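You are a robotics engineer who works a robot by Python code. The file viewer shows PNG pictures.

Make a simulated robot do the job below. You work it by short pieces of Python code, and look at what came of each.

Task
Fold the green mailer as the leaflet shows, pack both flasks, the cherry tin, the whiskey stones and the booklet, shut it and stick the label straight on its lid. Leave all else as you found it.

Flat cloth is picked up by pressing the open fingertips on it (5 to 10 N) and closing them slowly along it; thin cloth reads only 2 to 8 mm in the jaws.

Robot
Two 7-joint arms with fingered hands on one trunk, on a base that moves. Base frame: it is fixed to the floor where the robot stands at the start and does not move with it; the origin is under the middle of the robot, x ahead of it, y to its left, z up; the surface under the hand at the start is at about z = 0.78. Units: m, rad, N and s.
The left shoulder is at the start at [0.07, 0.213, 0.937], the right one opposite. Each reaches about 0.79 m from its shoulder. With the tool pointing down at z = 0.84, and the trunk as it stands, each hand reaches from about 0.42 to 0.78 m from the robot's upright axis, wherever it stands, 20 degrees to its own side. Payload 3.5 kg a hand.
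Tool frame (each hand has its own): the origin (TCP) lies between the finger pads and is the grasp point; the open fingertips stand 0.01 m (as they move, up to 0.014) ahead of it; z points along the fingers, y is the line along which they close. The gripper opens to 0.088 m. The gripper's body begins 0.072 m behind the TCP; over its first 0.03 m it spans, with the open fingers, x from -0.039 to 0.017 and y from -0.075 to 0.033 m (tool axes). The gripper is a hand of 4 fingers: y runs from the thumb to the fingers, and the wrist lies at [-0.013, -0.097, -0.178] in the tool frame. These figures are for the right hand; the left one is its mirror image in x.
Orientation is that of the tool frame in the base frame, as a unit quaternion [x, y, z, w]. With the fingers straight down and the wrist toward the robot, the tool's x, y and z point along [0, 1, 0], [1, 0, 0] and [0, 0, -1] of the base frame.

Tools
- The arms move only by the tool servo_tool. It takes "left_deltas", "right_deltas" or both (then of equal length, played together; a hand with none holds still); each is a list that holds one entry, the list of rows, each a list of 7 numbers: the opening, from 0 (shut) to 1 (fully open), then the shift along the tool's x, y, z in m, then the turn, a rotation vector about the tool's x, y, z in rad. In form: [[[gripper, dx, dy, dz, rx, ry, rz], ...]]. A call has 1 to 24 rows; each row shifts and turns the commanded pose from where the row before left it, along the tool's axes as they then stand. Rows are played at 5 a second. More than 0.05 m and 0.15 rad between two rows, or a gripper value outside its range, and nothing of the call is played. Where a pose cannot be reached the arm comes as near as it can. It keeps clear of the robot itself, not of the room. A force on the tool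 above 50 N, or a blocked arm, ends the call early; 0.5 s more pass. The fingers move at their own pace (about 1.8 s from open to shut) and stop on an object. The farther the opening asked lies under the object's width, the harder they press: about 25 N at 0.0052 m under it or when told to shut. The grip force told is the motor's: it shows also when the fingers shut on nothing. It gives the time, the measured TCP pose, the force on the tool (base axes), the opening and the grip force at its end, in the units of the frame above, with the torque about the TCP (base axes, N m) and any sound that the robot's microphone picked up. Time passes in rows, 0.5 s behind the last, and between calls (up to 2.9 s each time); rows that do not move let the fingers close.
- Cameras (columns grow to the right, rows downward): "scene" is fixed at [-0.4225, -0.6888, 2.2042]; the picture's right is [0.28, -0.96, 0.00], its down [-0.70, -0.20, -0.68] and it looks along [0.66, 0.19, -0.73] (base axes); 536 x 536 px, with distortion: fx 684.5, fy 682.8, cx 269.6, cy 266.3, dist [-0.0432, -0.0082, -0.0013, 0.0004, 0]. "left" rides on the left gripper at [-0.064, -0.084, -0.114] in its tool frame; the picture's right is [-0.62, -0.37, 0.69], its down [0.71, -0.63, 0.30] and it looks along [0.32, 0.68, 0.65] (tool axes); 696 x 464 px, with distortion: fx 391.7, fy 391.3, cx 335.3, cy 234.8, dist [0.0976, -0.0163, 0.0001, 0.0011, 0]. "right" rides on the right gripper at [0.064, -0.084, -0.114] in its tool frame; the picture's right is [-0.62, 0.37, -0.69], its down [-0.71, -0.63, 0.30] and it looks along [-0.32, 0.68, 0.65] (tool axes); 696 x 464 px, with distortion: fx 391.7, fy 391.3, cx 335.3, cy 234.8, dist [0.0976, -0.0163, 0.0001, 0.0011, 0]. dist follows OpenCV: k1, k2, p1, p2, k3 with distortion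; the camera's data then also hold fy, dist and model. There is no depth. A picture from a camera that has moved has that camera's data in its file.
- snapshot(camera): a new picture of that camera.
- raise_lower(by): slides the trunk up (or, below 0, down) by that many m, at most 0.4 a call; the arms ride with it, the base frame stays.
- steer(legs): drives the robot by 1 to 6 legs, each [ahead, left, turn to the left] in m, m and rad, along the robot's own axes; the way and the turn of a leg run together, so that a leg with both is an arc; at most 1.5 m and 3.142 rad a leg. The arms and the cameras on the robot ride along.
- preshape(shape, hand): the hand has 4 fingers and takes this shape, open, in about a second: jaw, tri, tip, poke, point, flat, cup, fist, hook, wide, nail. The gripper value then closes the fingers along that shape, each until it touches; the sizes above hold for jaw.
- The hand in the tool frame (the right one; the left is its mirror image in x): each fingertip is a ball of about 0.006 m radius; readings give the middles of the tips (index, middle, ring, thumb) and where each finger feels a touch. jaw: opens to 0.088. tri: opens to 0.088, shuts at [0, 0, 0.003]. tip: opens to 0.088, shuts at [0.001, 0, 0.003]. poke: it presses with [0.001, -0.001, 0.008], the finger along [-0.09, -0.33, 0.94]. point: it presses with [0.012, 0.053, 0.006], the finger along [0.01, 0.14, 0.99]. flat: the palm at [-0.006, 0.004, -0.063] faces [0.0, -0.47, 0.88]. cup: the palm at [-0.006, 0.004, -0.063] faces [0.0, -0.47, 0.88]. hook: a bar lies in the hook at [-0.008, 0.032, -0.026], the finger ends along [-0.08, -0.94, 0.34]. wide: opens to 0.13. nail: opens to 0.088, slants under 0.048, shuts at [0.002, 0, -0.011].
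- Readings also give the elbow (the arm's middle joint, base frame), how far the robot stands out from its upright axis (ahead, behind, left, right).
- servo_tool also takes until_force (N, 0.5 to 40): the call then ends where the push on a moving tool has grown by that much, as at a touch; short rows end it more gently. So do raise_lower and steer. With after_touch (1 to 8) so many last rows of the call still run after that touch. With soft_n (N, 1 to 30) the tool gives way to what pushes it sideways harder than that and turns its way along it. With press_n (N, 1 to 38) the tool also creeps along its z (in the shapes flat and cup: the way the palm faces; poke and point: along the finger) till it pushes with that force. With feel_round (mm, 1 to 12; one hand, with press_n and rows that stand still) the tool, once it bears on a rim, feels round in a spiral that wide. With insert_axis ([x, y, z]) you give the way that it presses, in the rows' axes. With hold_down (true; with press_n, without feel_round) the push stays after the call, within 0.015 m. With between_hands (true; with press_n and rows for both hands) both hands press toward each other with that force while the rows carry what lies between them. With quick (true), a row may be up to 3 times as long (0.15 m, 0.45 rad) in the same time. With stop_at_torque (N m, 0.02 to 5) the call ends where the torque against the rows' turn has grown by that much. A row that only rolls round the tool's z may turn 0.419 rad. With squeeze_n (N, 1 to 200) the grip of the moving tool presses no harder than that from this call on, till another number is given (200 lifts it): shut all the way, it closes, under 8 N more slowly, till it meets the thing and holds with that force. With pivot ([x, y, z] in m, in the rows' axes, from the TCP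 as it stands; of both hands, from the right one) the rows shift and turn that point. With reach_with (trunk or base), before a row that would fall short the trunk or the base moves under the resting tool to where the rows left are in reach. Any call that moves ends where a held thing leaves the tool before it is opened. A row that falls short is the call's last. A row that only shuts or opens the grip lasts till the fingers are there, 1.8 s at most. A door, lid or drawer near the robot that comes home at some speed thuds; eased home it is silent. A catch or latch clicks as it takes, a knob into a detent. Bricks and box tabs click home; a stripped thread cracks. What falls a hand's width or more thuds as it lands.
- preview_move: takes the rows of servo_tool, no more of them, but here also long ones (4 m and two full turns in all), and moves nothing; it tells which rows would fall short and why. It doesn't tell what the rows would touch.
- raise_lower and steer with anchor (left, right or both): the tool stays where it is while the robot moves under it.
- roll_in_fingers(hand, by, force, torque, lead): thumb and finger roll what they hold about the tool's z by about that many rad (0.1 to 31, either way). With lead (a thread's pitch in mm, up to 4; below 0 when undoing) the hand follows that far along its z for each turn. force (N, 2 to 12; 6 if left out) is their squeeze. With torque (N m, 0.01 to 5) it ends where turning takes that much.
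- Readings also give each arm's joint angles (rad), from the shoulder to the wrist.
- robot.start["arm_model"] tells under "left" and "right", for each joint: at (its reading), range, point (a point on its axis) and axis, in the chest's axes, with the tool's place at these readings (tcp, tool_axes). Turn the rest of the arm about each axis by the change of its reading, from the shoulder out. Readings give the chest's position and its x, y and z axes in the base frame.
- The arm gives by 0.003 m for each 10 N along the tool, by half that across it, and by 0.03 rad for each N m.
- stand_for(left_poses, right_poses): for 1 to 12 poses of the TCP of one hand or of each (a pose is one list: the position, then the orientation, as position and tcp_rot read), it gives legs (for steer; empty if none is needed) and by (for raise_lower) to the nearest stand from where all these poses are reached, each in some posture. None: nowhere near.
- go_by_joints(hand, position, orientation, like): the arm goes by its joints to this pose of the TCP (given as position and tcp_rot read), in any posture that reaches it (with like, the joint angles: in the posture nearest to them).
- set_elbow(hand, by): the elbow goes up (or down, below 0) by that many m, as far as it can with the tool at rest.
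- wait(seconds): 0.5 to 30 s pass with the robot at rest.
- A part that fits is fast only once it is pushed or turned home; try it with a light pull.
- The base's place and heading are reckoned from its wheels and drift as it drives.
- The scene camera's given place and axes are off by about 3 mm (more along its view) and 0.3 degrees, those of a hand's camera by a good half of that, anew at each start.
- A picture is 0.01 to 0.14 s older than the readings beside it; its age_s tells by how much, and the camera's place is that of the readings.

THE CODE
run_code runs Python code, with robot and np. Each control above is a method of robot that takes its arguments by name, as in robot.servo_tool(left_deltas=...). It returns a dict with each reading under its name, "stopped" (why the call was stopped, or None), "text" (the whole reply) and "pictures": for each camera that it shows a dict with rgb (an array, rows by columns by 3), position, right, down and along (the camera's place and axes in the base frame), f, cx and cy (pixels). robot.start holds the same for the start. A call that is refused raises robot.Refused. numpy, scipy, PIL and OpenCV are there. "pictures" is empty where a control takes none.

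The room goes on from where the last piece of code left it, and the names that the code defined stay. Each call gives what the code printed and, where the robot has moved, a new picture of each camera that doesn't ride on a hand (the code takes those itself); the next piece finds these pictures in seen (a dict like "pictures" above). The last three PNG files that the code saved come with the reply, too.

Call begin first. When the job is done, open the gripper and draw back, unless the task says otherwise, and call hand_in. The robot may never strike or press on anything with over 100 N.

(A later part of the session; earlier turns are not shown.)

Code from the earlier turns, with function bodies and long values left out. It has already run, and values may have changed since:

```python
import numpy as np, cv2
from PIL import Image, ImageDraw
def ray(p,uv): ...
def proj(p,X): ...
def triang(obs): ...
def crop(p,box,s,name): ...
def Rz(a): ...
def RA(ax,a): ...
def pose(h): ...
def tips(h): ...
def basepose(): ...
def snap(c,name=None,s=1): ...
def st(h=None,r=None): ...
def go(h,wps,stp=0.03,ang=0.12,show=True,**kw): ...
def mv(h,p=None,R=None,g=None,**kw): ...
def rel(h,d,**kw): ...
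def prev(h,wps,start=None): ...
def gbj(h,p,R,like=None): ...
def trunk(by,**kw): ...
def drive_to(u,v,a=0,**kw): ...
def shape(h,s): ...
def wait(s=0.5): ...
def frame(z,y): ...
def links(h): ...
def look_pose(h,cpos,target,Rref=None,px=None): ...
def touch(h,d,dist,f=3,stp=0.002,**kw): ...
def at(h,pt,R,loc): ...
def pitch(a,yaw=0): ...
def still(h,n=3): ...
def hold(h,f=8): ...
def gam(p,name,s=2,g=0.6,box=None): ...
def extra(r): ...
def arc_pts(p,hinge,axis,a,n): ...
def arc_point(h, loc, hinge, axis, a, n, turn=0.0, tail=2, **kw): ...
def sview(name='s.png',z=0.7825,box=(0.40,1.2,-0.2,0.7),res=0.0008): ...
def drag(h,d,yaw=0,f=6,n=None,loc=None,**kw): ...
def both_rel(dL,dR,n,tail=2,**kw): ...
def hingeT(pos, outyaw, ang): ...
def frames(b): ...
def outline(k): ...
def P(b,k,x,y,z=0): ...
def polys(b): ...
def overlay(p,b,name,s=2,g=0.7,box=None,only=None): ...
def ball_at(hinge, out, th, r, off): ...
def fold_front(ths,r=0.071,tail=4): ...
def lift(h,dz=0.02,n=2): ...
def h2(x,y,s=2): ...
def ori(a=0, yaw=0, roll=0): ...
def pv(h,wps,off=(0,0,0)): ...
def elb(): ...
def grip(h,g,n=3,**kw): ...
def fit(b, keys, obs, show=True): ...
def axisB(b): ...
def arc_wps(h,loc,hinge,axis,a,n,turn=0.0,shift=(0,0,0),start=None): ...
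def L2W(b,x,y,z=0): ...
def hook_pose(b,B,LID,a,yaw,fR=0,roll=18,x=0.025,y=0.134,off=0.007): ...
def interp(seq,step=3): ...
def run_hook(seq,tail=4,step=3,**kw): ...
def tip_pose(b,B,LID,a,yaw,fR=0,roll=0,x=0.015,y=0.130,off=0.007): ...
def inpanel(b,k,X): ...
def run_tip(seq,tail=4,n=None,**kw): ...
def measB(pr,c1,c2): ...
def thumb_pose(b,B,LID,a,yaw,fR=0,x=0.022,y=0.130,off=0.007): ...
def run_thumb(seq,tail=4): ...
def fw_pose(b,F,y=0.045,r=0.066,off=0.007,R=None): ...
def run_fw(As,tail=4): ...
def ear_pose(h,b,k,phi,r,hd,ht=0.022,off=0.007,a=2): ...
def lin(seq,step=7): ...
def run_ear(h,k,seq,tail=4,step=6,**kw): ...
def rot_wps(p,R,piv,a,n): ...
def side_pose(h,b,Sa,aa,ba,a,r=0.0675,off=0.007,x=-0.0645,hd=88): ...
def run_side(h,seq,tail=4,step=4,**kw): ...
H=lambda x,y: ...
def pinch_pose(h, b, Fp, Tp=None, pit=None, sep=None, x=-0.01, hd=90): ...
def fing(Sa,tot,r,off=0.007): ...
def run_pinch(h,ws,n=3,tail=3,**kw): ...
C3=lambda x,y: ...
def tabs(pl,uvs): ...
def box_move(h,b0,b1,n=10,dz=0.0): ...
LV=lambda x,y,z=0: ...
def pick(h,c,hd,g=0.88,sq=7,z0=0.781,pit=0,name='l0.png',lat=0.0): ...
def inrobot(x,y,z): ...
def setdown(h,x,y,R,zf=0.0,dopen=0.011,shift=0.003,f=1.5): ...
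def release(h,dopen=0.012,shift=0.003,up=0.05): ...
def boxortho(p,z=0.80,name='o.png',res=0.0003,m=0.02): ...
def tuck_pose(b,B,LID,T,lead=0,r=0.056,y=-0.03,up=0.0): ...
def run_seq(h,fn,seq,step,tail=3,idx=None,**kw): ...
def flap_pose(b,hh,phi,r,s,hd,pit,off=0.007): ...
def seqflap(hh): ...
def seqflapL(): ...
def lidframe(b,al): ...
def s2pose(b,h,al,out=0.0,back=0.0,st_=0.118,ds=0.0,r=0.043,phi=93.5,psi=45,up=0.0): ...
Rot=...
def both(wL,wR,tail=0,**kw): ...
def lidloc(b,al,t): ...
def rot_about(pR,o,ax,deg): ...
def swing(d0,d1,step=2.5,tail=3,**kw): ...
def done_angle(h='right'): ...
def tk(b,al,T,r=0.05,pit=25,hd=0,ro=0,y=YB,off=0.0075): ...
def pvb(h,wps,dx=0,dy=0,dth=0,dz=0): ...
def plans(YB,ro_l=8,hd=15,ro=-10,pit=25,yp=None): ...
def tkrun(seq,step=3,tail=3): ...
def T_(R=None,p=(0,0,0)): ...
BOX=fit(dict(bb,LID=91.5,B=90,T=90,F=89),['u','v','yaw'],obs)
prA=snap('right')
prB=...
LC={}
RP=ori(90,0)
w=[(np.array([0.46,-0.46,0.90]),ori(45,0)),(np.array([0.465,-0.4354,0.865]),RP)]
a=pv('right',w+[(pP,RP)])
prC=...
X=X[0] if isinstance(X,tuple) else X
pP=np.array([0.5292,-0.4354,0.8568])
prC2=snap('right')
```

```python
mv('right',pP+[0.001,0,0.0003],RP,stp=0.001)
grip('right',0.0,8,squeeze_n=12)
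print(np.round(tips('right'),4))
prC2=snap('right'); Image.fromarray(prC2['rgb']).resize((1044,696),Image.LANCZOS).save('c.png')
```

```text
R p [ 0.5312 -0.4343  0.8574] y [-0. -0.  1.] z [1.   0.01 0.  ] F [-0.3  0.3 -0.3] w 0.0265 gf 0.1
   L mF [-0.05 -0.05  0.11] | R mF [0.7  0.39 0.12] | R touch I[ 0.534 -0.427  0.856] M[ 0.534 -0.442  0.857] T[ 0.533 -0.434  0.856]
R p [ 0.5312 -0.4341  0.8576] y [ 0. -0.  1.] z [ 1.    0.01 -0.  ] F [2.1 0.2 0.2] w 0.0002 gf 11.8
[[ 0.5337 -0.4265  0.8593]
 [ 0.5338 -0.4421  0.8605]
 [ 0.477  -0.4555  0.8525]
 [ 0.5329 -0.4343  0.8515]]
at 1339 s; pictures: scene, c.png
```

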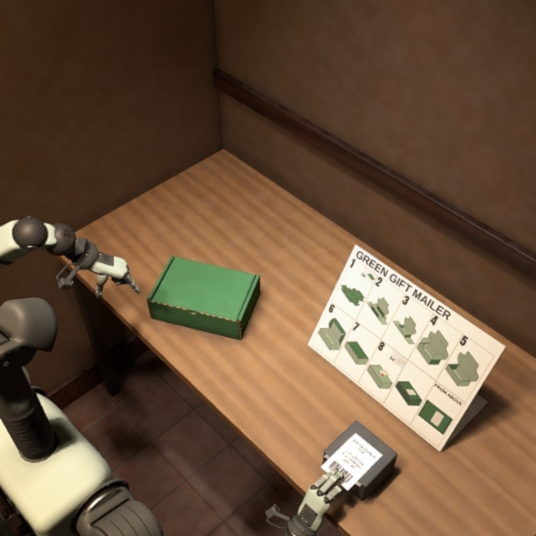

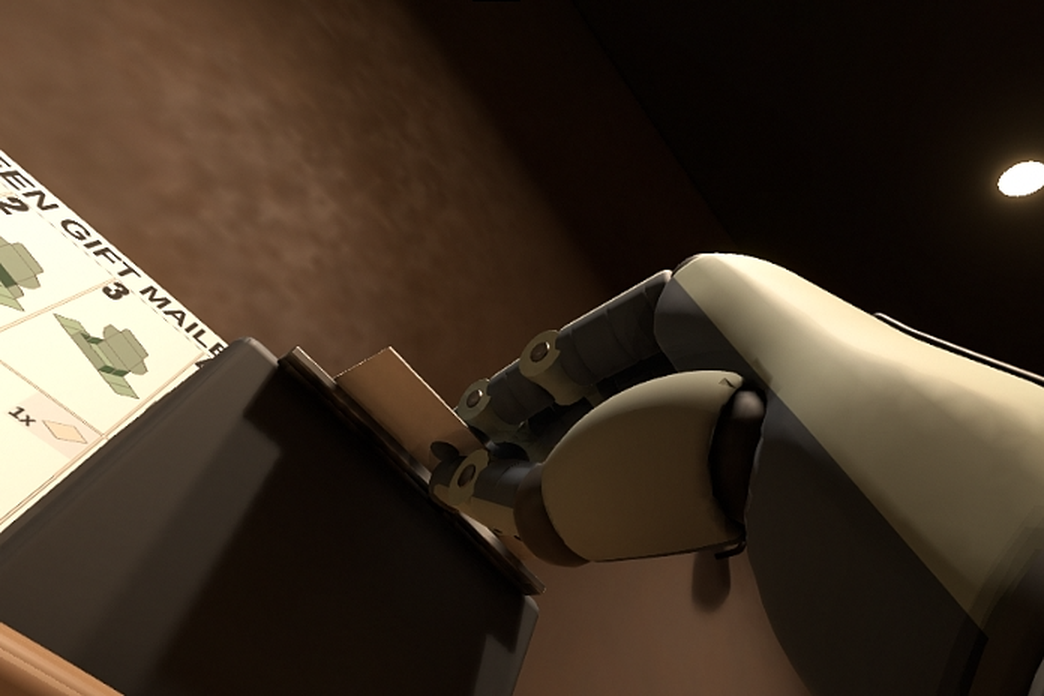

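```python
p0,R0=pose('right')
r=mv('right',p0+[-0.02,0,0.004],R0,stp=0.002,until_force=7)
wait(0.5)
prC2=snap('right'); Image.fromarray(prC2['rgb']).resize((1044,696),Image.LANCZOS).save('c.png')
sc=snap('scene'); crop(sc,(290,400,420,530),5,'s.png')
```

```text
R touch I[ 0.514 -0.429  0.86 ] M[ 0.514 -0.443  0.86 ] T[ 0.514 -0.436  0.859]
R p [ 0.5111 -0.4362  0.8615] y [-0. -0.  1.] z [1. 0. 0.] F [-0.5  0.3  0. ] w 0.0002 gf 12.5
   L mF [ 0.27  0.1  -0.18] | R mF [ 0.34 -0.08 -0.09] | R touch I[ 0.515 -0.43   0.859] M[ 0.514 -0.442  0.86 ] T[ 0.513 -0.437  0.859]
at 1342 s; pictures: scene, c.png, s.png
```

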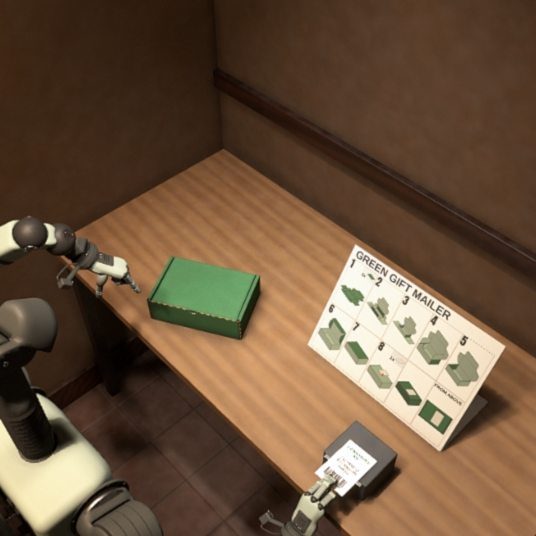

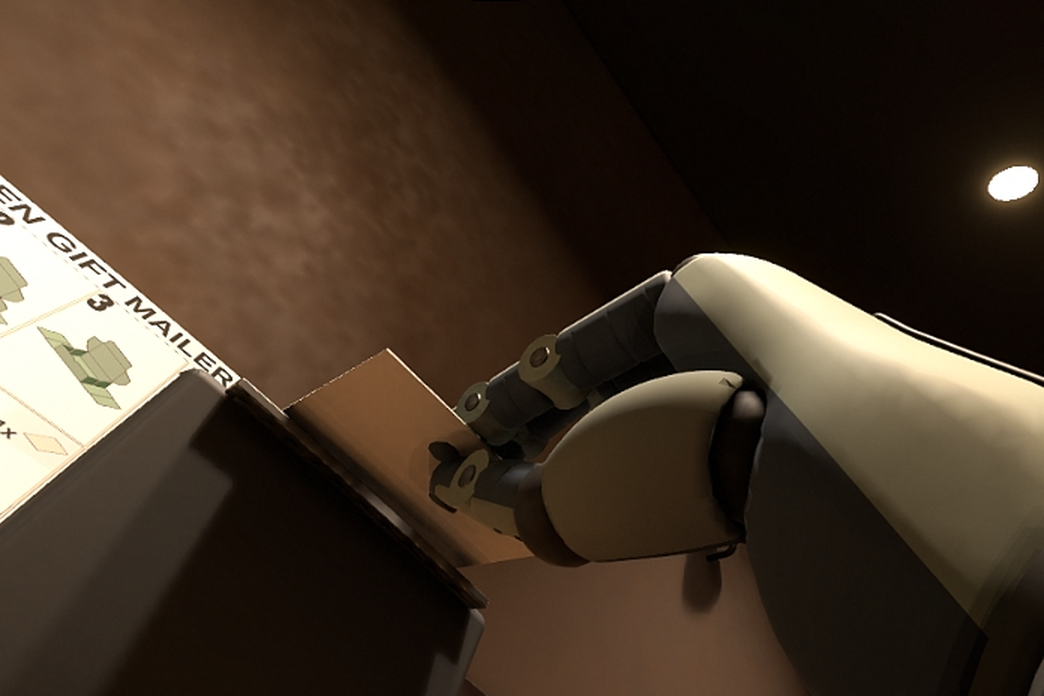

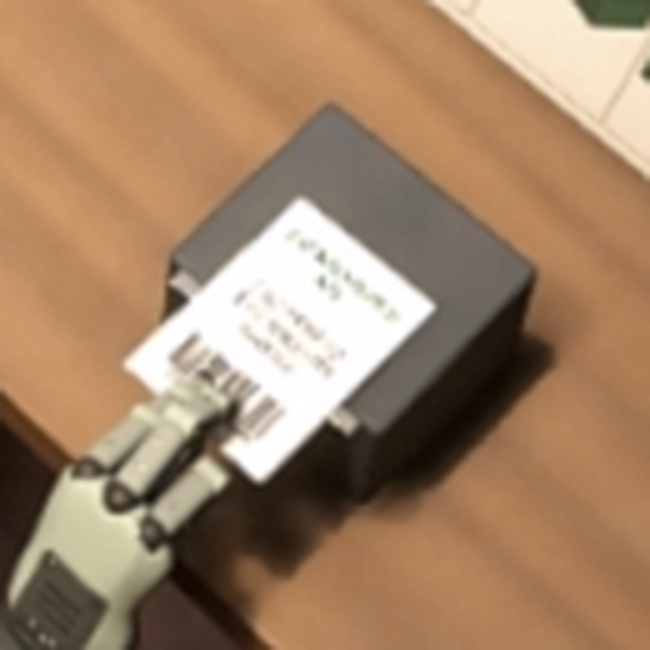

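```python
p0,R0=pose('right')
r=mv('right',p0+[-0.01,0,0.03],R0,stp=0.003,until_force=5)
r=mv('right',p0+[-0.01,0,0.075],R0,stp=0.008)
wait(1)
prD=snap('right'); Image.fromarray(prD['rgb']).resize((1044,696),Image.LANCZOS).save('c.png')
scD=snap('scene'); crop(scD,(290,400,420,530),5,'s.png')
```

```text
R touch I[ 0.503 -0.428  0.892] M[ 0.504 -0.443  0.891] T[ 0.504 -0.435  0.891]
R p [ 0.5011 -0.4351  0.8924] y [-0. -0.  1.] z [1.   0.01 0.  ] F [0.  0.7 0.5] w 0.0002 gf 11.7
   R touch I[ 0.503 -0.429  0.935] M[ 0.503 -0.444  0.936] T[ 0.502 -0.436  0.934]
R p [ 0.4998 -0.4365  0.9367] y [ 0. -0.  1.] z [ 1.    0.01 -0.  ] F [-0.6  0.  -0.9] w 0.0002 gf 12.2
   L mF [ 0.07 -0.04 -0.17] | R mF [-0.03  0.15  0.06] | R touch I[ 0.505 -0.43   0.934] M[ 0.505 -0.445  0.935] T[ 0.504 -0.437  0.934]
at 1348 s; pictures: scene, c.png, s.png
```

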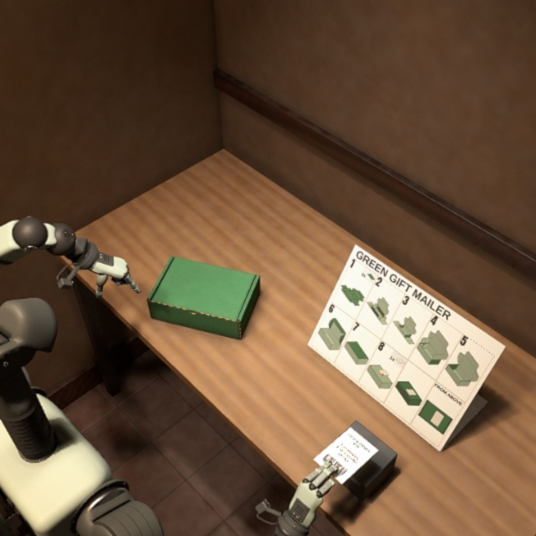

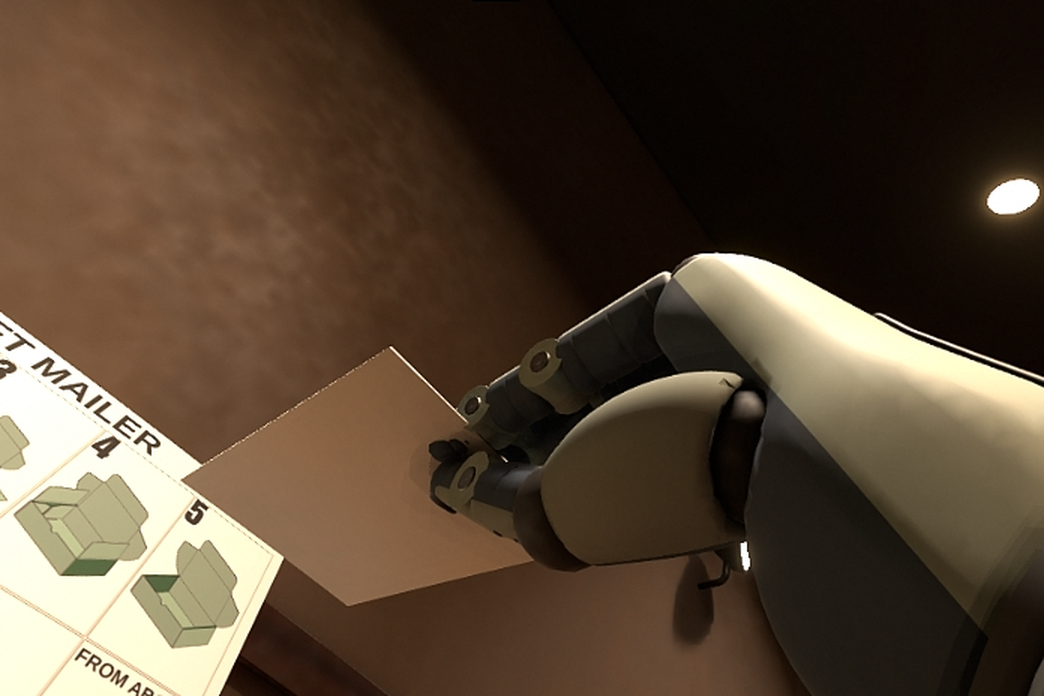

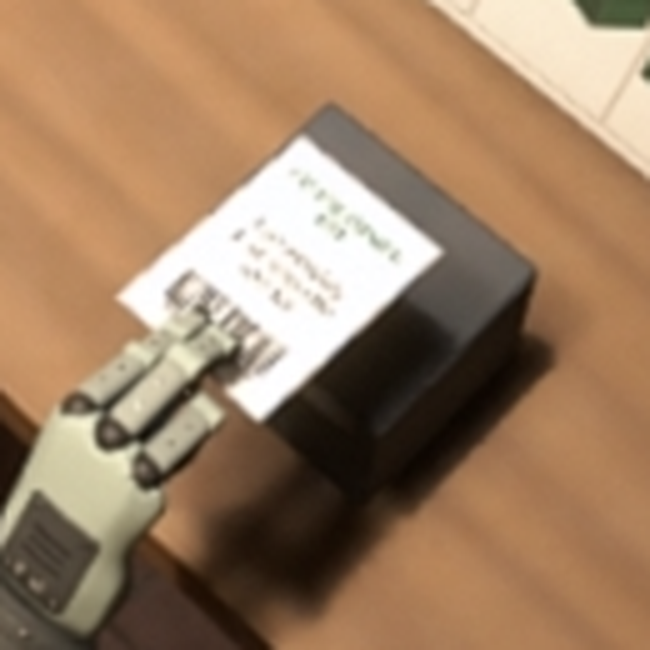

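```python
from scipy.optimize import least_squares
LL,LW=0.1143,0.0762
LCN={'NL':(-LL/2,LW/2,0),'NR':(-LL/2,-LW/2,0),'FL':(LL/2,LW/2,0),'FR':(LL/2,-LW/2,0)}
def fitlabel(p0,R0,pts,lines=(),extra=None):
    def res(x):
        p=p0+x[:3]*1e-3; R=R0*Rot.from_rotvec(np.radians(x[3:])); out=[]
        for pic,k,uv in pts: out+=list(proj(pic,p+R.apply(LCN[k]))-np.array(uv))
        for pic,k1,k2,uv in lines:
            d=ray(pic,uv)[0]; n=np.cross(p+R.apply(LCN[k1])-pic['position'],p+R.apply(LCN[k2])-pic['position']); out.append(pic['f']*(n@d)/np.linalg.norm(n))
        if extra: out+=list(extra(p,R))
        return np.array(out)
    r=least_squares(res,np.zeros(6)); x=r.x; print('res',np.round(r.fun,1))
    return p0+x[:3]*1e-3,R0*Rot.from_rotvec(np.radians(x[3:]))
pt,Rt=pose('right')
pinch=pt+Rt.apply([0,-0.002,0.003])
pl_,Rl_=fitlabel(pt+[0.047,0,0],Rot.identity(),[(prD,'NL',H(391,347)),(prD,'FL',H(182,479)),(prD,'FR',H(348,605))],[(prD,'NR','FR',H(530,562)),(prD,'NL','NR',H(459,418))],
                 extra=lambda p,R:[1000*R.inv().apply(pinch-p)[2]])
print(pl_,np.round(Rl_.as_euler('ZYX',degrees=True),2))
LT=(Rt.inv().apply(pl_-pt),Rt.inv()*Rl_); print(LT[0],np.round(LT[1].as_matrix(),3))
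for k in LCN: print(k,np.round(proj(scD,pl_+Rl_.apply(LCN[k])),1),np.round((np.array(proj(scD,pl_+Rl_.apply(LCN[k])))+0.5-[290,400])*5))
```

```text
res [-0.5  0.5 -0.3 -0.4  0.2  0.2  0.4  0.8 -0.7]
[ 0.5466 -0.439   0.9311] [-0.72  5.3  -0.87]
[-0.0026 -0.0052  0.0449] [[-0.02   1.     0.017]
 [-0.092 -0.018  0.996]
 [ 0.996  0.018  0.093]]
NL [312.5 464.1] [115. 323.]
NR [340.2 490. ] [254. 453.]
FL [350.7 432.4] [306. 164.]
FR [378.3 456.4] [444. 284.]
at 1348 s; pictures: none, as the robot has not moved
```

```python
import cv2
def nrm(pic,uv):
    d=ray(pic,uv)[0]; return [d@pic['right']/(d@pic['along']),d@pic['down']/(d@pic['along'])]
src=np.array([nrm(prA,H(*q)) for q in [(604,58),(662,159),(600,201),(540,104)]],np.float32)   # TL,TR,BR,BL on the leaflet
dst=np.array([(0.083,0.128),(0.083,-0.128),(-0.083,-0.128),(-0.083,0.128)],np.float32)
Hm=cv2.getPerspectiveTransform(src,dst)
lab=cv2.perspectiveTransform(np.array([[nrm(prA,H(*q)) for q in [(619,111),(637,141),(594,173),(576,143)]]],np.float32),Hm)[0]
print(np.round(lab,4),lab.mean(0))
crop(prA,(340,20,460,150),7,'k.png'); crop(prB,(150,0,350,190),5,'k2.png')
```

```text
[[ 0.0549  0.0166]
 [ 0.0559 -0.0615]
 [-0.0613 -0.0661]
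 [-0.0605  0.0132]] [-0.0027 -0.0244]
at 1348 s; pictures: k.png, k2.png
```

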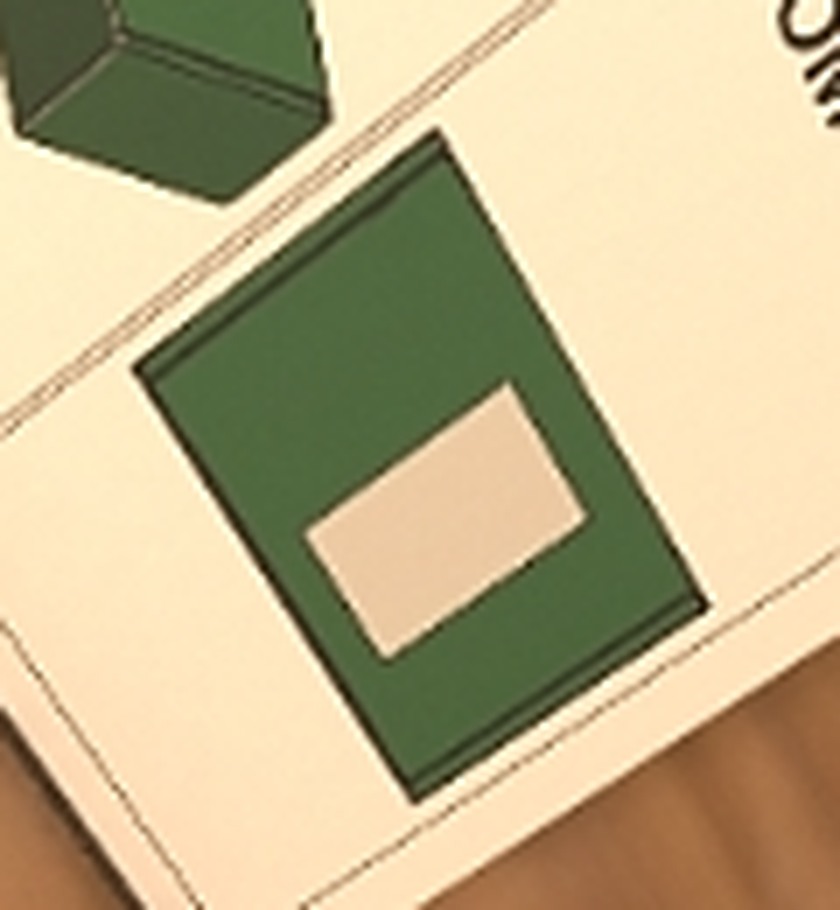

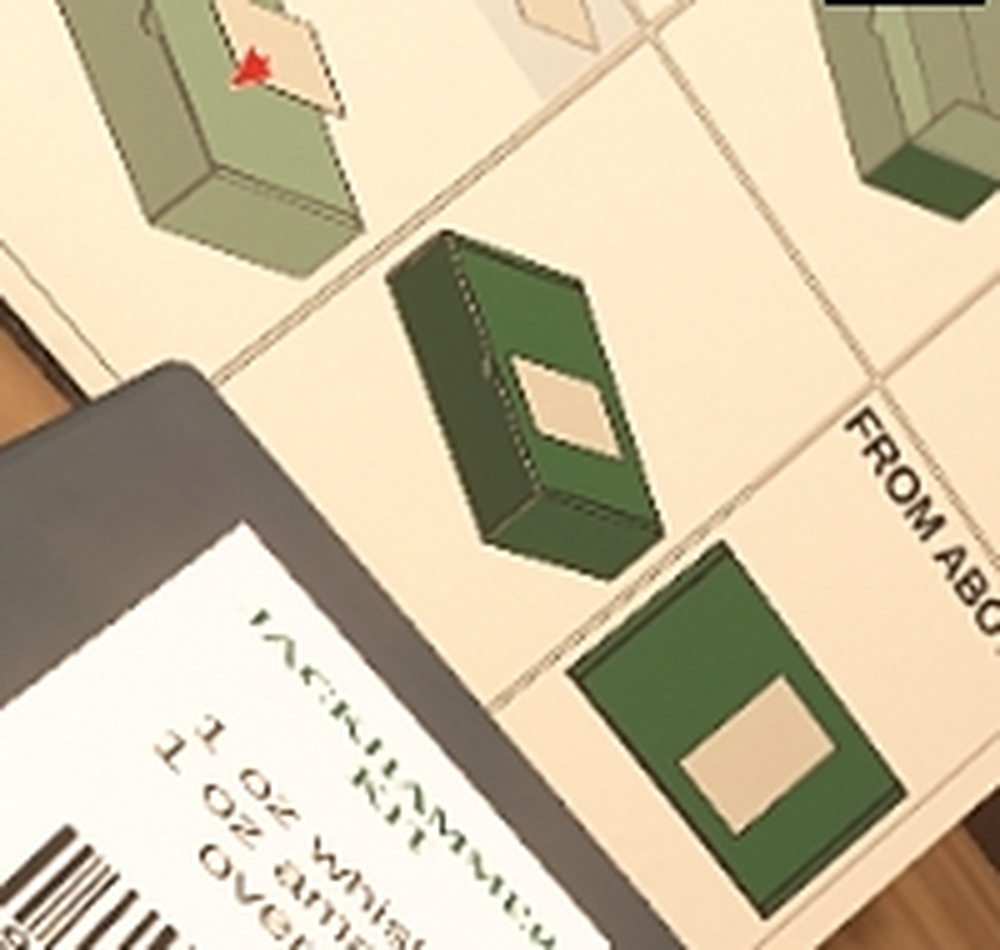

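```python
YL=-0.024; XF=-0.001+LL/2; ZF=0.0800
def labelpose(b,th,dz=0,dx=0,dy=0,dyaw=0):
    R=Rz(b['yaw']+dyaw)*RA([0,1,0],th); far=P(b,'base',XF+dx,YL+dy,ZF+dz)
    return far-R.apply([LL/2,0,0]),R
def tool_for(pl,Rl):
    Rt=Rl*LT[1].inv(); return pl-Rt.apply(LT[0]),Rt
def pvabs(h,wps,u,v,a,dz=0):
    bp=basepose(); Q=Rz(bp[2]-a); c=np.array([bp[0],bp[1],0]); n=np.array([u,v,dz])
    return pv(h,[(c+Q.apply(p-n),Q*R) for p,R in wps])
wR=[tool_for(*labelpose(BOX,15,0.06,-0.05,-0.10)),tool_for(*labelpose(BOX,22,0.03)),tool_for(*labelpose(BOX,22))]
wR.append((wR[-1][0]+LV(-0.05,0,0),wR[-1][1]))
RLp=ori(0,BOX['yaw']-90,0)
wL=[(P(BOX,'base',0.03,0.15,0.16),ori(0,BOX['yaw']-70)),(P(BOX,'base',0.044,YL,0.14),RLp),(P(BOX,'base',0.044,YL,0.085),RLp)]
print(np.round(inpanel(BOX,'base',wR[2][0]),4),np.round(wR[2][1].apply([0,0,1]),3))
for u,v,a in [(0.19,0.0,5),(0.16,-0.02,5),(0.19,-0.05,0),(0.15,-0.05,10),(0.2,-0.08,0)]:
    print(u,v,a,'L',pvabs('left',wL,u,v,a)[:110],'| R',pvabs('right',wR,u,v,a)[:130])
```

```text
[-0.0384 -0.0223  0.1193] [ 0.832  0.474 -0.287]
0.19 0.0 5 L every row is in reach | R right hand would fall short: row 1, 2, 3, 4 (row 1: joint 1, 2 at its end (1 is at the shoulder); short by 0.129 m and 0.175 rad; 
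0.16 -0.02 5 L every row is in reach | R right hand would fall short: row 1, 2, 3, 4 (row 1: joint 1, 2 at its end (1 is at the shoulder); short by 0.177 m and 0.244 rad; 
0.19 -0.05 0 L every row is in reach | R right hand would fall short: row 1, 2, 3, 4 (row 1: joint 1, 2 at its end (1 is at the shoulder); short by 0.223 m and 0.297 rad; 
0.15 -0.05 10 L every row is in reach | R right hand would fall short: row 1, 2, 3, 4 (row 1: joint 1, 2 at its end (1 is at the shoulder); short by 0.178 m and 0.209 rad; 
0.2 -0.08 0 L every row is in reach | R right hand would fall short: row 1, 2, 3, 4 (row 1: joint 1, 2 at its end (1 is at the shoulder); short by 0.252 m and 0.314 rad;
at 1348 s; pictures: scene
```

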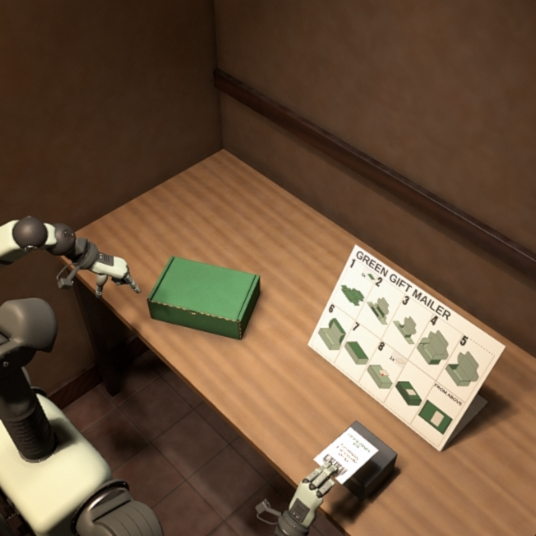

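```python
for u,v,a,dz in [(0.15,0.10,20,0),(0.12,0.08,25,0),(0.17,0.14,15,0),(0.15,0.14,25,0),(0.12,0.05,30,0),(0.17,0.12,10,0),(0.15,0.10,20,0.08)]:
    print(u,v,a,dz,'L',pvabs('left',wL,u,v,a,dz)[:110],'| R',pvabs('right',wR,u,v,a,dz)[:130])
```

```text
0.15 0.1 20 0 L every row is in reach | R right hand would fall short: row 2, 3 (row 2: joint 1, 2 at its end (1 is at the shoulder); short by 0.033 m and 0.035 rad; anothe
0.12 0.08 25 0 L left hand would fall short: row 2, 3 (row 2: the arm would meet the robot's body; short by 0.028 m and 0.052 r | R right hand would fall short: row 2, 3 (row 2: joint 1, 2 at its end (1 is at the shoulder); short by 0.037 m and 0.035 rad; anothe
0.17 0.14 15 0 L every row is in reach | R right hand would fall short: row 2 (row 2: joint 1, 2 at its end (1 is at the shoulder); short by 0.01 m and 0.017 rad; another po
0.15 0.14 25 0 L left hand would fall short: row 2, 3 (row 2: the arm would meet the robot's body; short by 0.017 m and 0.035 r | R every row is in reach
0.12 0.05 30 0 L left hand would fall short: row 2, 3 (row 2: joint 2 at its end (1 is at the shoulder); short by 0.054 m and 0 | R right hand would fall short: row 2, 3, 4 (row 2: joint 1, 2 at its end (1 is at the shoulder); short by 0.035 m and 0.035 rad; the
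0.17 0.12 10 0 L every row is in reach | R right hand would fall short: row 2, 3, 4 (row 2: joint 1, 2 at its end (1 is at the shoulder); short by 0.072 m and 0.07 rad; anot
0.15 0.1 20 0.08 L every row is in reach | R right hand would fall short: row 2, 3 (row 2: joint 1, 2 at its end (1 is at the shoulder); short by 0.019 m and 0.017 rad; anothe
at 1348 s; pictures: scene
```

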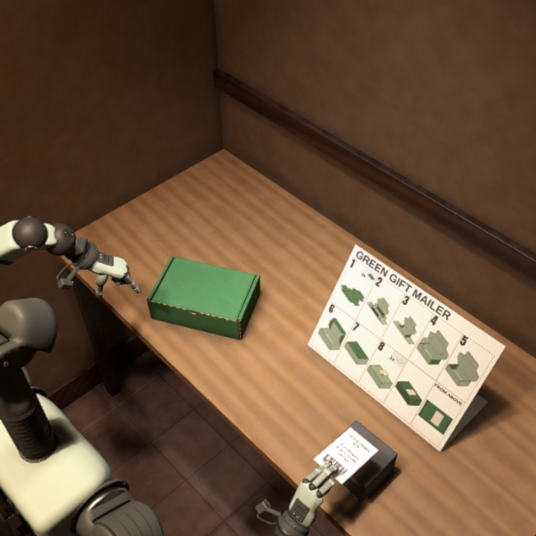

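```python
for u,v,a,dz in [(0.19,0.14,22,0),(0.20,0.15,20,0),(0.21,0.12,25,0),(0.19,0.14,20,0.06),(0.22,0.10,25,0.05),(0.22,0.12,28,0.03)]:
    print(u,v,a,dz,'L',pvabs('left',wL,u,v,a,dz)[:110],'| R',pvabs('right',wR,u,v,a,dz)[:130])
r=robot.wait(seconds=0.5); print(r['right_joint angles'], r['left_joint angles']); print([j['range'] for j in robot.start['arm_model']['right']['joints']] if 'joints' in robot.start['arm_model']['right'] else robot.start['arm_model']['right'].keys())
print([l for l in r['text'].split('\n') if 'stands out' in l or 'ahead' in l][:2])
```

```text
0.19 0.14 22 0 L every row is in reach | R right hand would fall short: row 2, 4 (row 2: joint 4 at its end (1 is at the shoulder); short by 0.107 m and 0.122 rad; the last 
0.2 0.15 20 0 L every row is in reach | R right hand would fall short: row 2, 4 (row 2: joint 4 at its end (1 is at the shoulder); short by 0.115 m and 0.122 rad; the last 
0.21 0.12 25 0 L every row is in reach | R right hand would fall short: row 1, 2, 3, 4 (row 1: joint 4 at its end (1 is at the shoulder); short by 0.023 m and 0.035 rad; the
0.19 0.14 20 0.06 L every row is in reach | R every row is in reach
0.22 0.1 25 0.05 L every row is in reach | R right hand would fall short: row 2, 3, 4 (row 2: joint 1, 7 at its end (1 is at the shoulder); short by 0.035 m and 0.035 rad; the
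0.22 0.12 28 0.03 L every row is in reach | R right hand would fall short: row 1, 2, 3, 4 (row 1: joint 4 at its end (1 is at the shoulder); short by 0.009 m and 0.017 rad; the
[2.745, 2.26, -0.192, 2.133, -0.89, -0.274, -2.477] [2.473, 1.307, 1.328, 2.073, 1.351, -0.375, -1.257]
dict_keys(['at', 'range', 'point', 'axis', 'slides', 'tcp', 'tool_axes'])
['stands out: [0.473, 0.265, 0.559, 0.515]']
at 1348 s; pictures: scene
```

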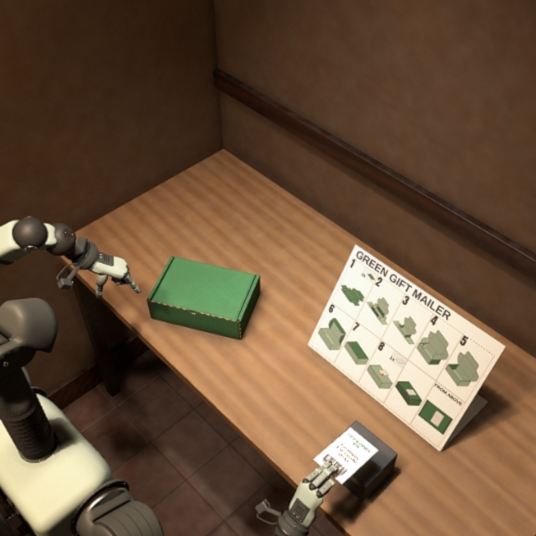

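```python
for u,v,a,dz in [(0.175,0.14,20,0.07),(0.165,0.15,18,0.07),(0.175,0.13,20,0.07),(0.175,0.15,20,0.05)]:
    print(u,v,a,dz,'L',pvabs('left',wL,u,v,a,dz)[:110],'| R',pvabs('right',wR,u,v,a,dz)[:130])
ST=(0.175,0.14,20)
def toNow(p,R=None,st_=ST):
    bp=basepose(); Q=Rz(bp[2]-st_[2]); c=np.array([bp[0],bp[1],0]); n=np.array([st_[0],st_[1],0])
    return (c+Q.apply(p-n),Q*R)
def toThen(p,st_=ST):
    bp=basepose(); Q=Rz(st_[2]-bp[2]); c=np.array([bp[0],bp[1],0]); n=np.array([st_[0],st_[1],0])
    return n+Q.apply(p-c)
wl0=toNow(P(BOX,'base',0.04,0.13,0.16),ori(0,BOX['yaw']-70))
a=pv('left',[wl0]); print(wl0[0],a)
if a.startswith('every'):
    go('left',[wl0]); print(np.round([toThen(q) for q in links('left')],3)); print(np.round([toThen(q) for q in links('right')],3))
```

```text
0.175 0.14 20 0.07 L every row is in reach | R every row is in reach
0.165 0.15 18 0.07 L every row is in reach | R every row is in reach
0.175 0.13 20 0.07 L every row is in reach | R every row is in reach
0.175 0.15 20 0.05 L every row is in reach | R every row is in reach
[ 0.5465 -0.1123  0.942 ] every row is in reach
   R touch I[ 0.504 -0.43   0.934] M[ 0.505 -0.445  0.935] T[ 0.504 -0.438  0.934]
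L p [ 0.544  -0.1102  0.9434] y [ 0.47 -0.88 -0.  ] z [-0.  0. -1.] F [-0.2 -0.2 -0.2] w 0.0795 gf 0.1
[[0.192 0.298 1.047]
 [0.169 0.361 1.047]
 [0.222 0.419 1.088]
 [0.368 0.534 1.182]
 [0.539 0.391 1.173]
 [0.588 0.373 1.122]
 [0.613 0.352 1.078]]
[[ 0.292  0.024  1.047]
 [ 0.315 -0.039  1.047]
 [ 0.318 -0.111  0.995]
 [ 0.347 -0.266  0.859]
 [ 0.497 -0.108  0.81 ]
 [ 0.562 -0.096  0.84 ]
 [ 0.603 -0.081  0.873]]
at 1352 s; pictures: scene
```

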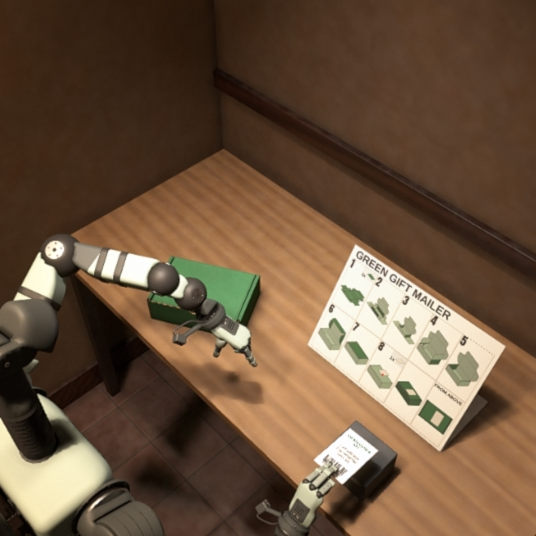

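```python
trunk(0.07)
drive_to(*ST)
st('left'); st('right'); elb(); print(links('right')[-4:])
pl=snap('left'); overlay(pl,BOX,'l.png',1.5)
prE=snap('right'); overlay(prE,BOX,'r.png',1.5)
```

```text
R touch I[ 0.504 -0.43   1.003] M[ 0.504 -0.447  1.004] T[ 0.504 -0.439  1.004]
chest [-0.0149, -0.1067, 1.1173]
   R touch I[ 0.732 -0.011  1.003] M[ 0.736 -0.024  1.004] T[ 0.734 -0.019  1.004]
base [ 0.1838  0.1432 19.9003]
L p [0.6617 0.3049 1.0122] y [ 0.74 -0.67 -0.  ] z [-0.  0. -1.] F [ 0.4  0.  -0.3] w 0.0795 gf 0.0
R p [ 0.7311 -0.0184  1.0051] y [ 0.   -0.01  1.  ] z [ 0.94  0.35 -0.  ] F [0.5 0.8 1. ] w 0.0002 gf 12.1
elbows [0.379 0.54  1.252] [ 0.35  -0.259  0.931]
[[ 0.3517 -0.2593  0.9288]
 [ 0.5018 -0.1014  0.8791]
 [ 0.5669 -0.0904  0.9088]
 [ 0.608  -0.0754  0.942 ]]
at 1356 s; pictures: scene, l.png, r.png
```

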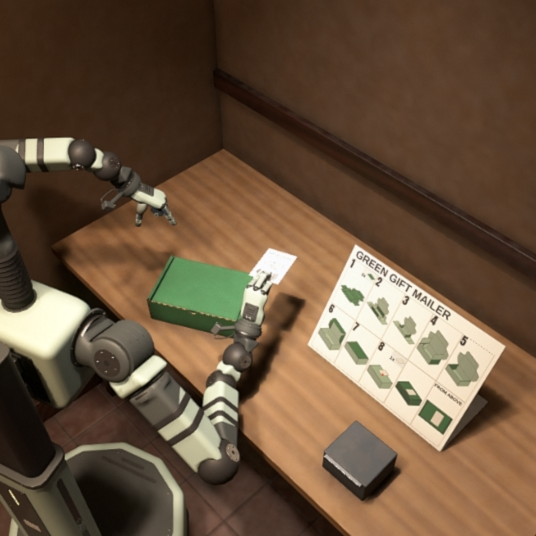

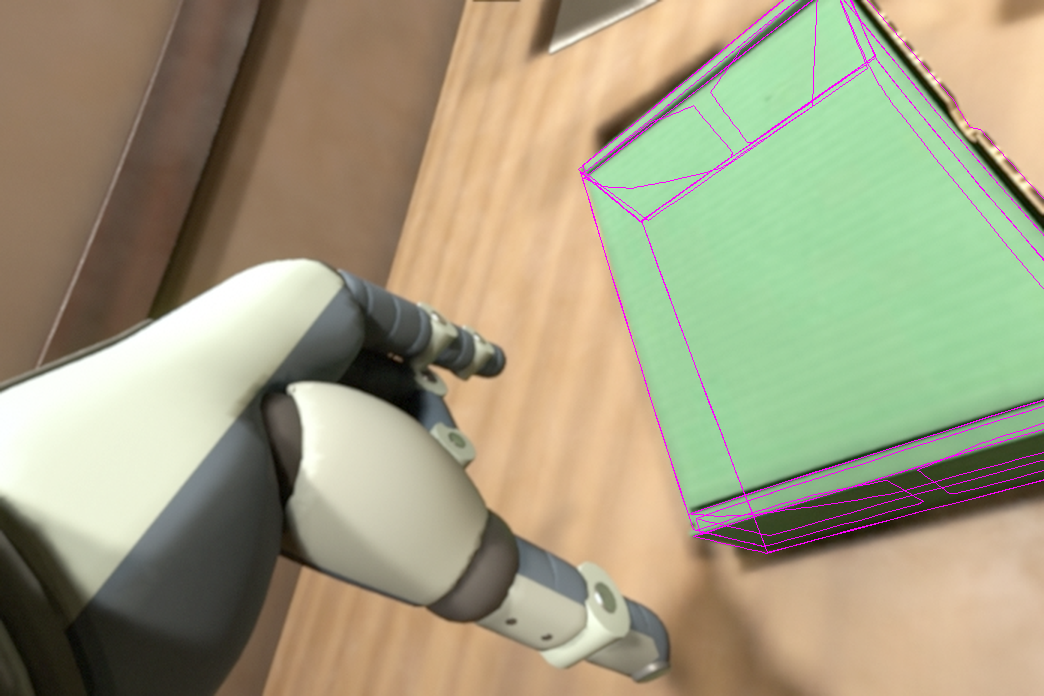

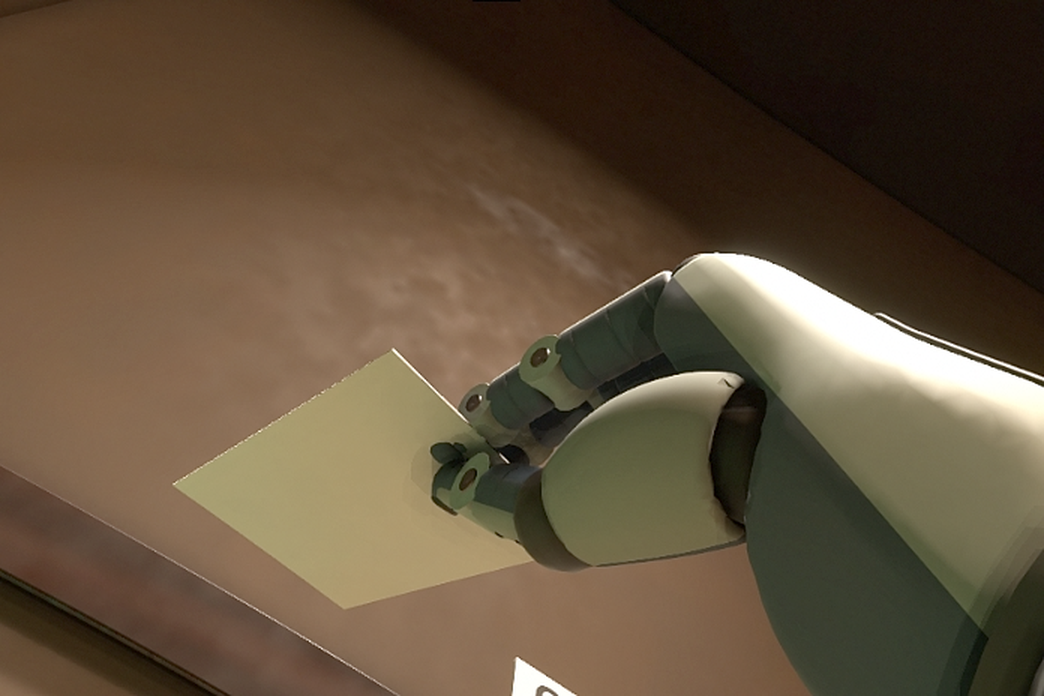

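```python
pt,Rt=pose('right'); pinch=pt+Rt.apply([0,-0.002,0.003])
pl_,Rl_=fitlabel(pt+Rt.apply(LT[0]),Rt*LT[1],[(prE,'NL',H(393,349)),(prE,'FL',H(173,484)),(prE,'FR',H(343,609))],[(prE,'NR','FR',H(530,562)),(prE,'NL','NR',H(459,418))],extra=lambda p,R:[1000*R.inv().apply(pinch-p)[2]])
print(np.round(Rl_.as_euler('ZYX',degrees=True),2)); LT=(Rt.inv().apply(pl_-pt),Rt.inv()*Rl_); print(LT[0],np.round(LT[1].as_matrix(),3))
wv=(P(BOX,'base',0.045,0.15,0.19),ori(0,BOX['yaw']-90))
a=pv('left',[wv]); print(a)
if a.startswith('every'):
    go('left',[wv+(0.35,)]); elb(); wait(0.5)
    plV=snap('left'); overlay(plV,BOX,'l.png',1.5)
wR=[tool_for(*labelpose(BOX,15,0.07,-0.02,-0.10)),tool_for(*labelpose(BOX,22,0.03)),tool_for(*labelpose(BOX,22))]
print(pv('right',wR+[(wR[-1][0]+LV(-0.05,0,0),wR[-1][1])]))
```

```text
res [-0.7  0.5 -0.4 -0.3  0.3  0.1  0.8  0.9 -1.1]
[19.93  6.46 -1.67]
[-0.0001 -0.0057  0.0458] [[-0.007  0.999  0.034]
 [-0.112 -0.035  0.993]
 [ 0.994  0.003  0.112]]
every row is in reach
   R touch I[ 0.731 -0.01   1.004] M[ 0.736 -0.025  1.005] T[ 0.734 -0.018  1.004]
L p [0.6486 0.3208 0.9714] y [ 0.48 -0.88  0.  ] z [ 0. -0. -1.] F [-0.3 -1.   0.2] w 0.0416 gf 0.1
elbows [0.38  0.555 1.228] [ 0.35  -0.258  0.931]
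   L mF [ 0.39  0.17 -0.02] | R mF [-0.06  0.04 -0.15] | R touch I[ 0.731 -0.01   1.004] M[ 0.737 -0.024  1.004] T[ 0.734 -0.017  1.003]
every row is in reach
at 1358 s; pictures: scene, l.png
```

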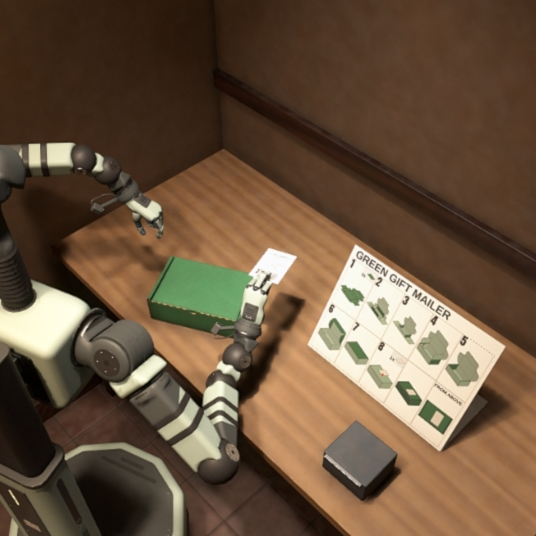

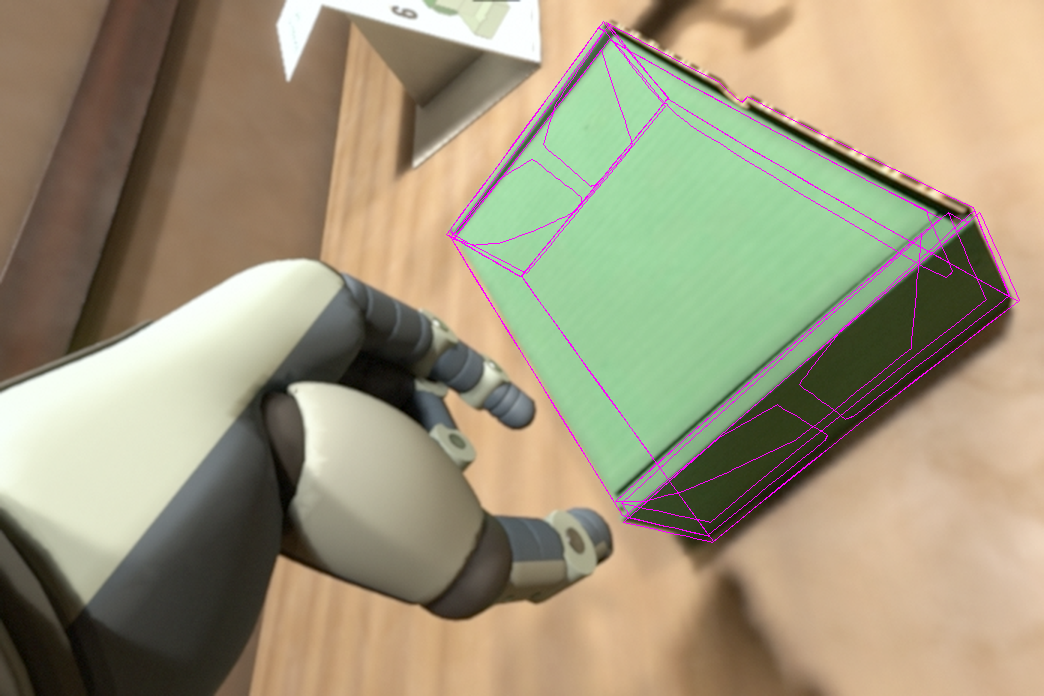

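```python
go('right',[wR[0],tool_for(*labelpose(BOX,22,0.02))],stp=0.015,ang=0.06)
mv('right',*tool_for(*labelpose(BOX,22,0.02))); wait(0.5)
print(links('right')[-4:])
def drawlab(pic,pl,Rl,name,b=None,s=1.5):
    if b is not None: overlay(pic,b,name,s); im=Image.open(name).convert('RGB')
    else: im=Image.fromarray(pic['rgb']).resize((int(pic['rgb'].shape[1]*s),int(pic['rgb'].shape[0]*s)),Image.LANCZOS)
    D=ImageDraw.Draw(im); q=[tuple((np.array(proj(pic,pl+Rl.apply(LCN[k])))+0.5)*s-0.5) for k in('NL','NR','FR','FL','NL')]; D.line(q,fill=(255,0,0)); im.save(name)
pt,Rt=pose('right')
plV=snap('left'); drawlab(plV,pt+Rt.apply(LT[0]),Rt*LT[1],'l.png')
prE=snap('right'); drawlab(prE,pt+Rt.apply(LT[0]),Rt*LT[1],'r.png',BOX)
```

```text
R touch I[0.659 0.136 0.918] M[0.666 0.123 0.918] T[0.663 0.13  0.918]
R p [0.6606 0.129  0.9204] y [0.25 0.1  0.96] z [ 0.85  0.46 -0.27] F [ 0.1 -0.9  0.6] w 0.0002 gf 12.4
   R touch I[0.66  0.133 0.919] M[0.668 0.12  0.918] T[0.664 0.127 0.918]
R p [0.6619 0.126  0.9213] y [0.25 0.1  0.96] z [ 0.84  0.46 -0.27] F [-0.4  0.1  0.2] w 0.0002 gf 11.7
   L mF [ 0.09 -0.02 -0.13] | R mF [ 0.28 -0.02  0.38] | R touch I[0.661 0.133 0.919] M[0.668 0.12  0.919] T[0.663 0.127 0.919]
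[[ 0.3333 -0.2075  0.8803]
 [ 0.4288 -0.0066  0.8593]
 [ 0.4922  0.0235  0.8768]
 [ 0.5376  0.0469  0.8972]]
at 1363 s; pictures: scene, l.png, r.png
```

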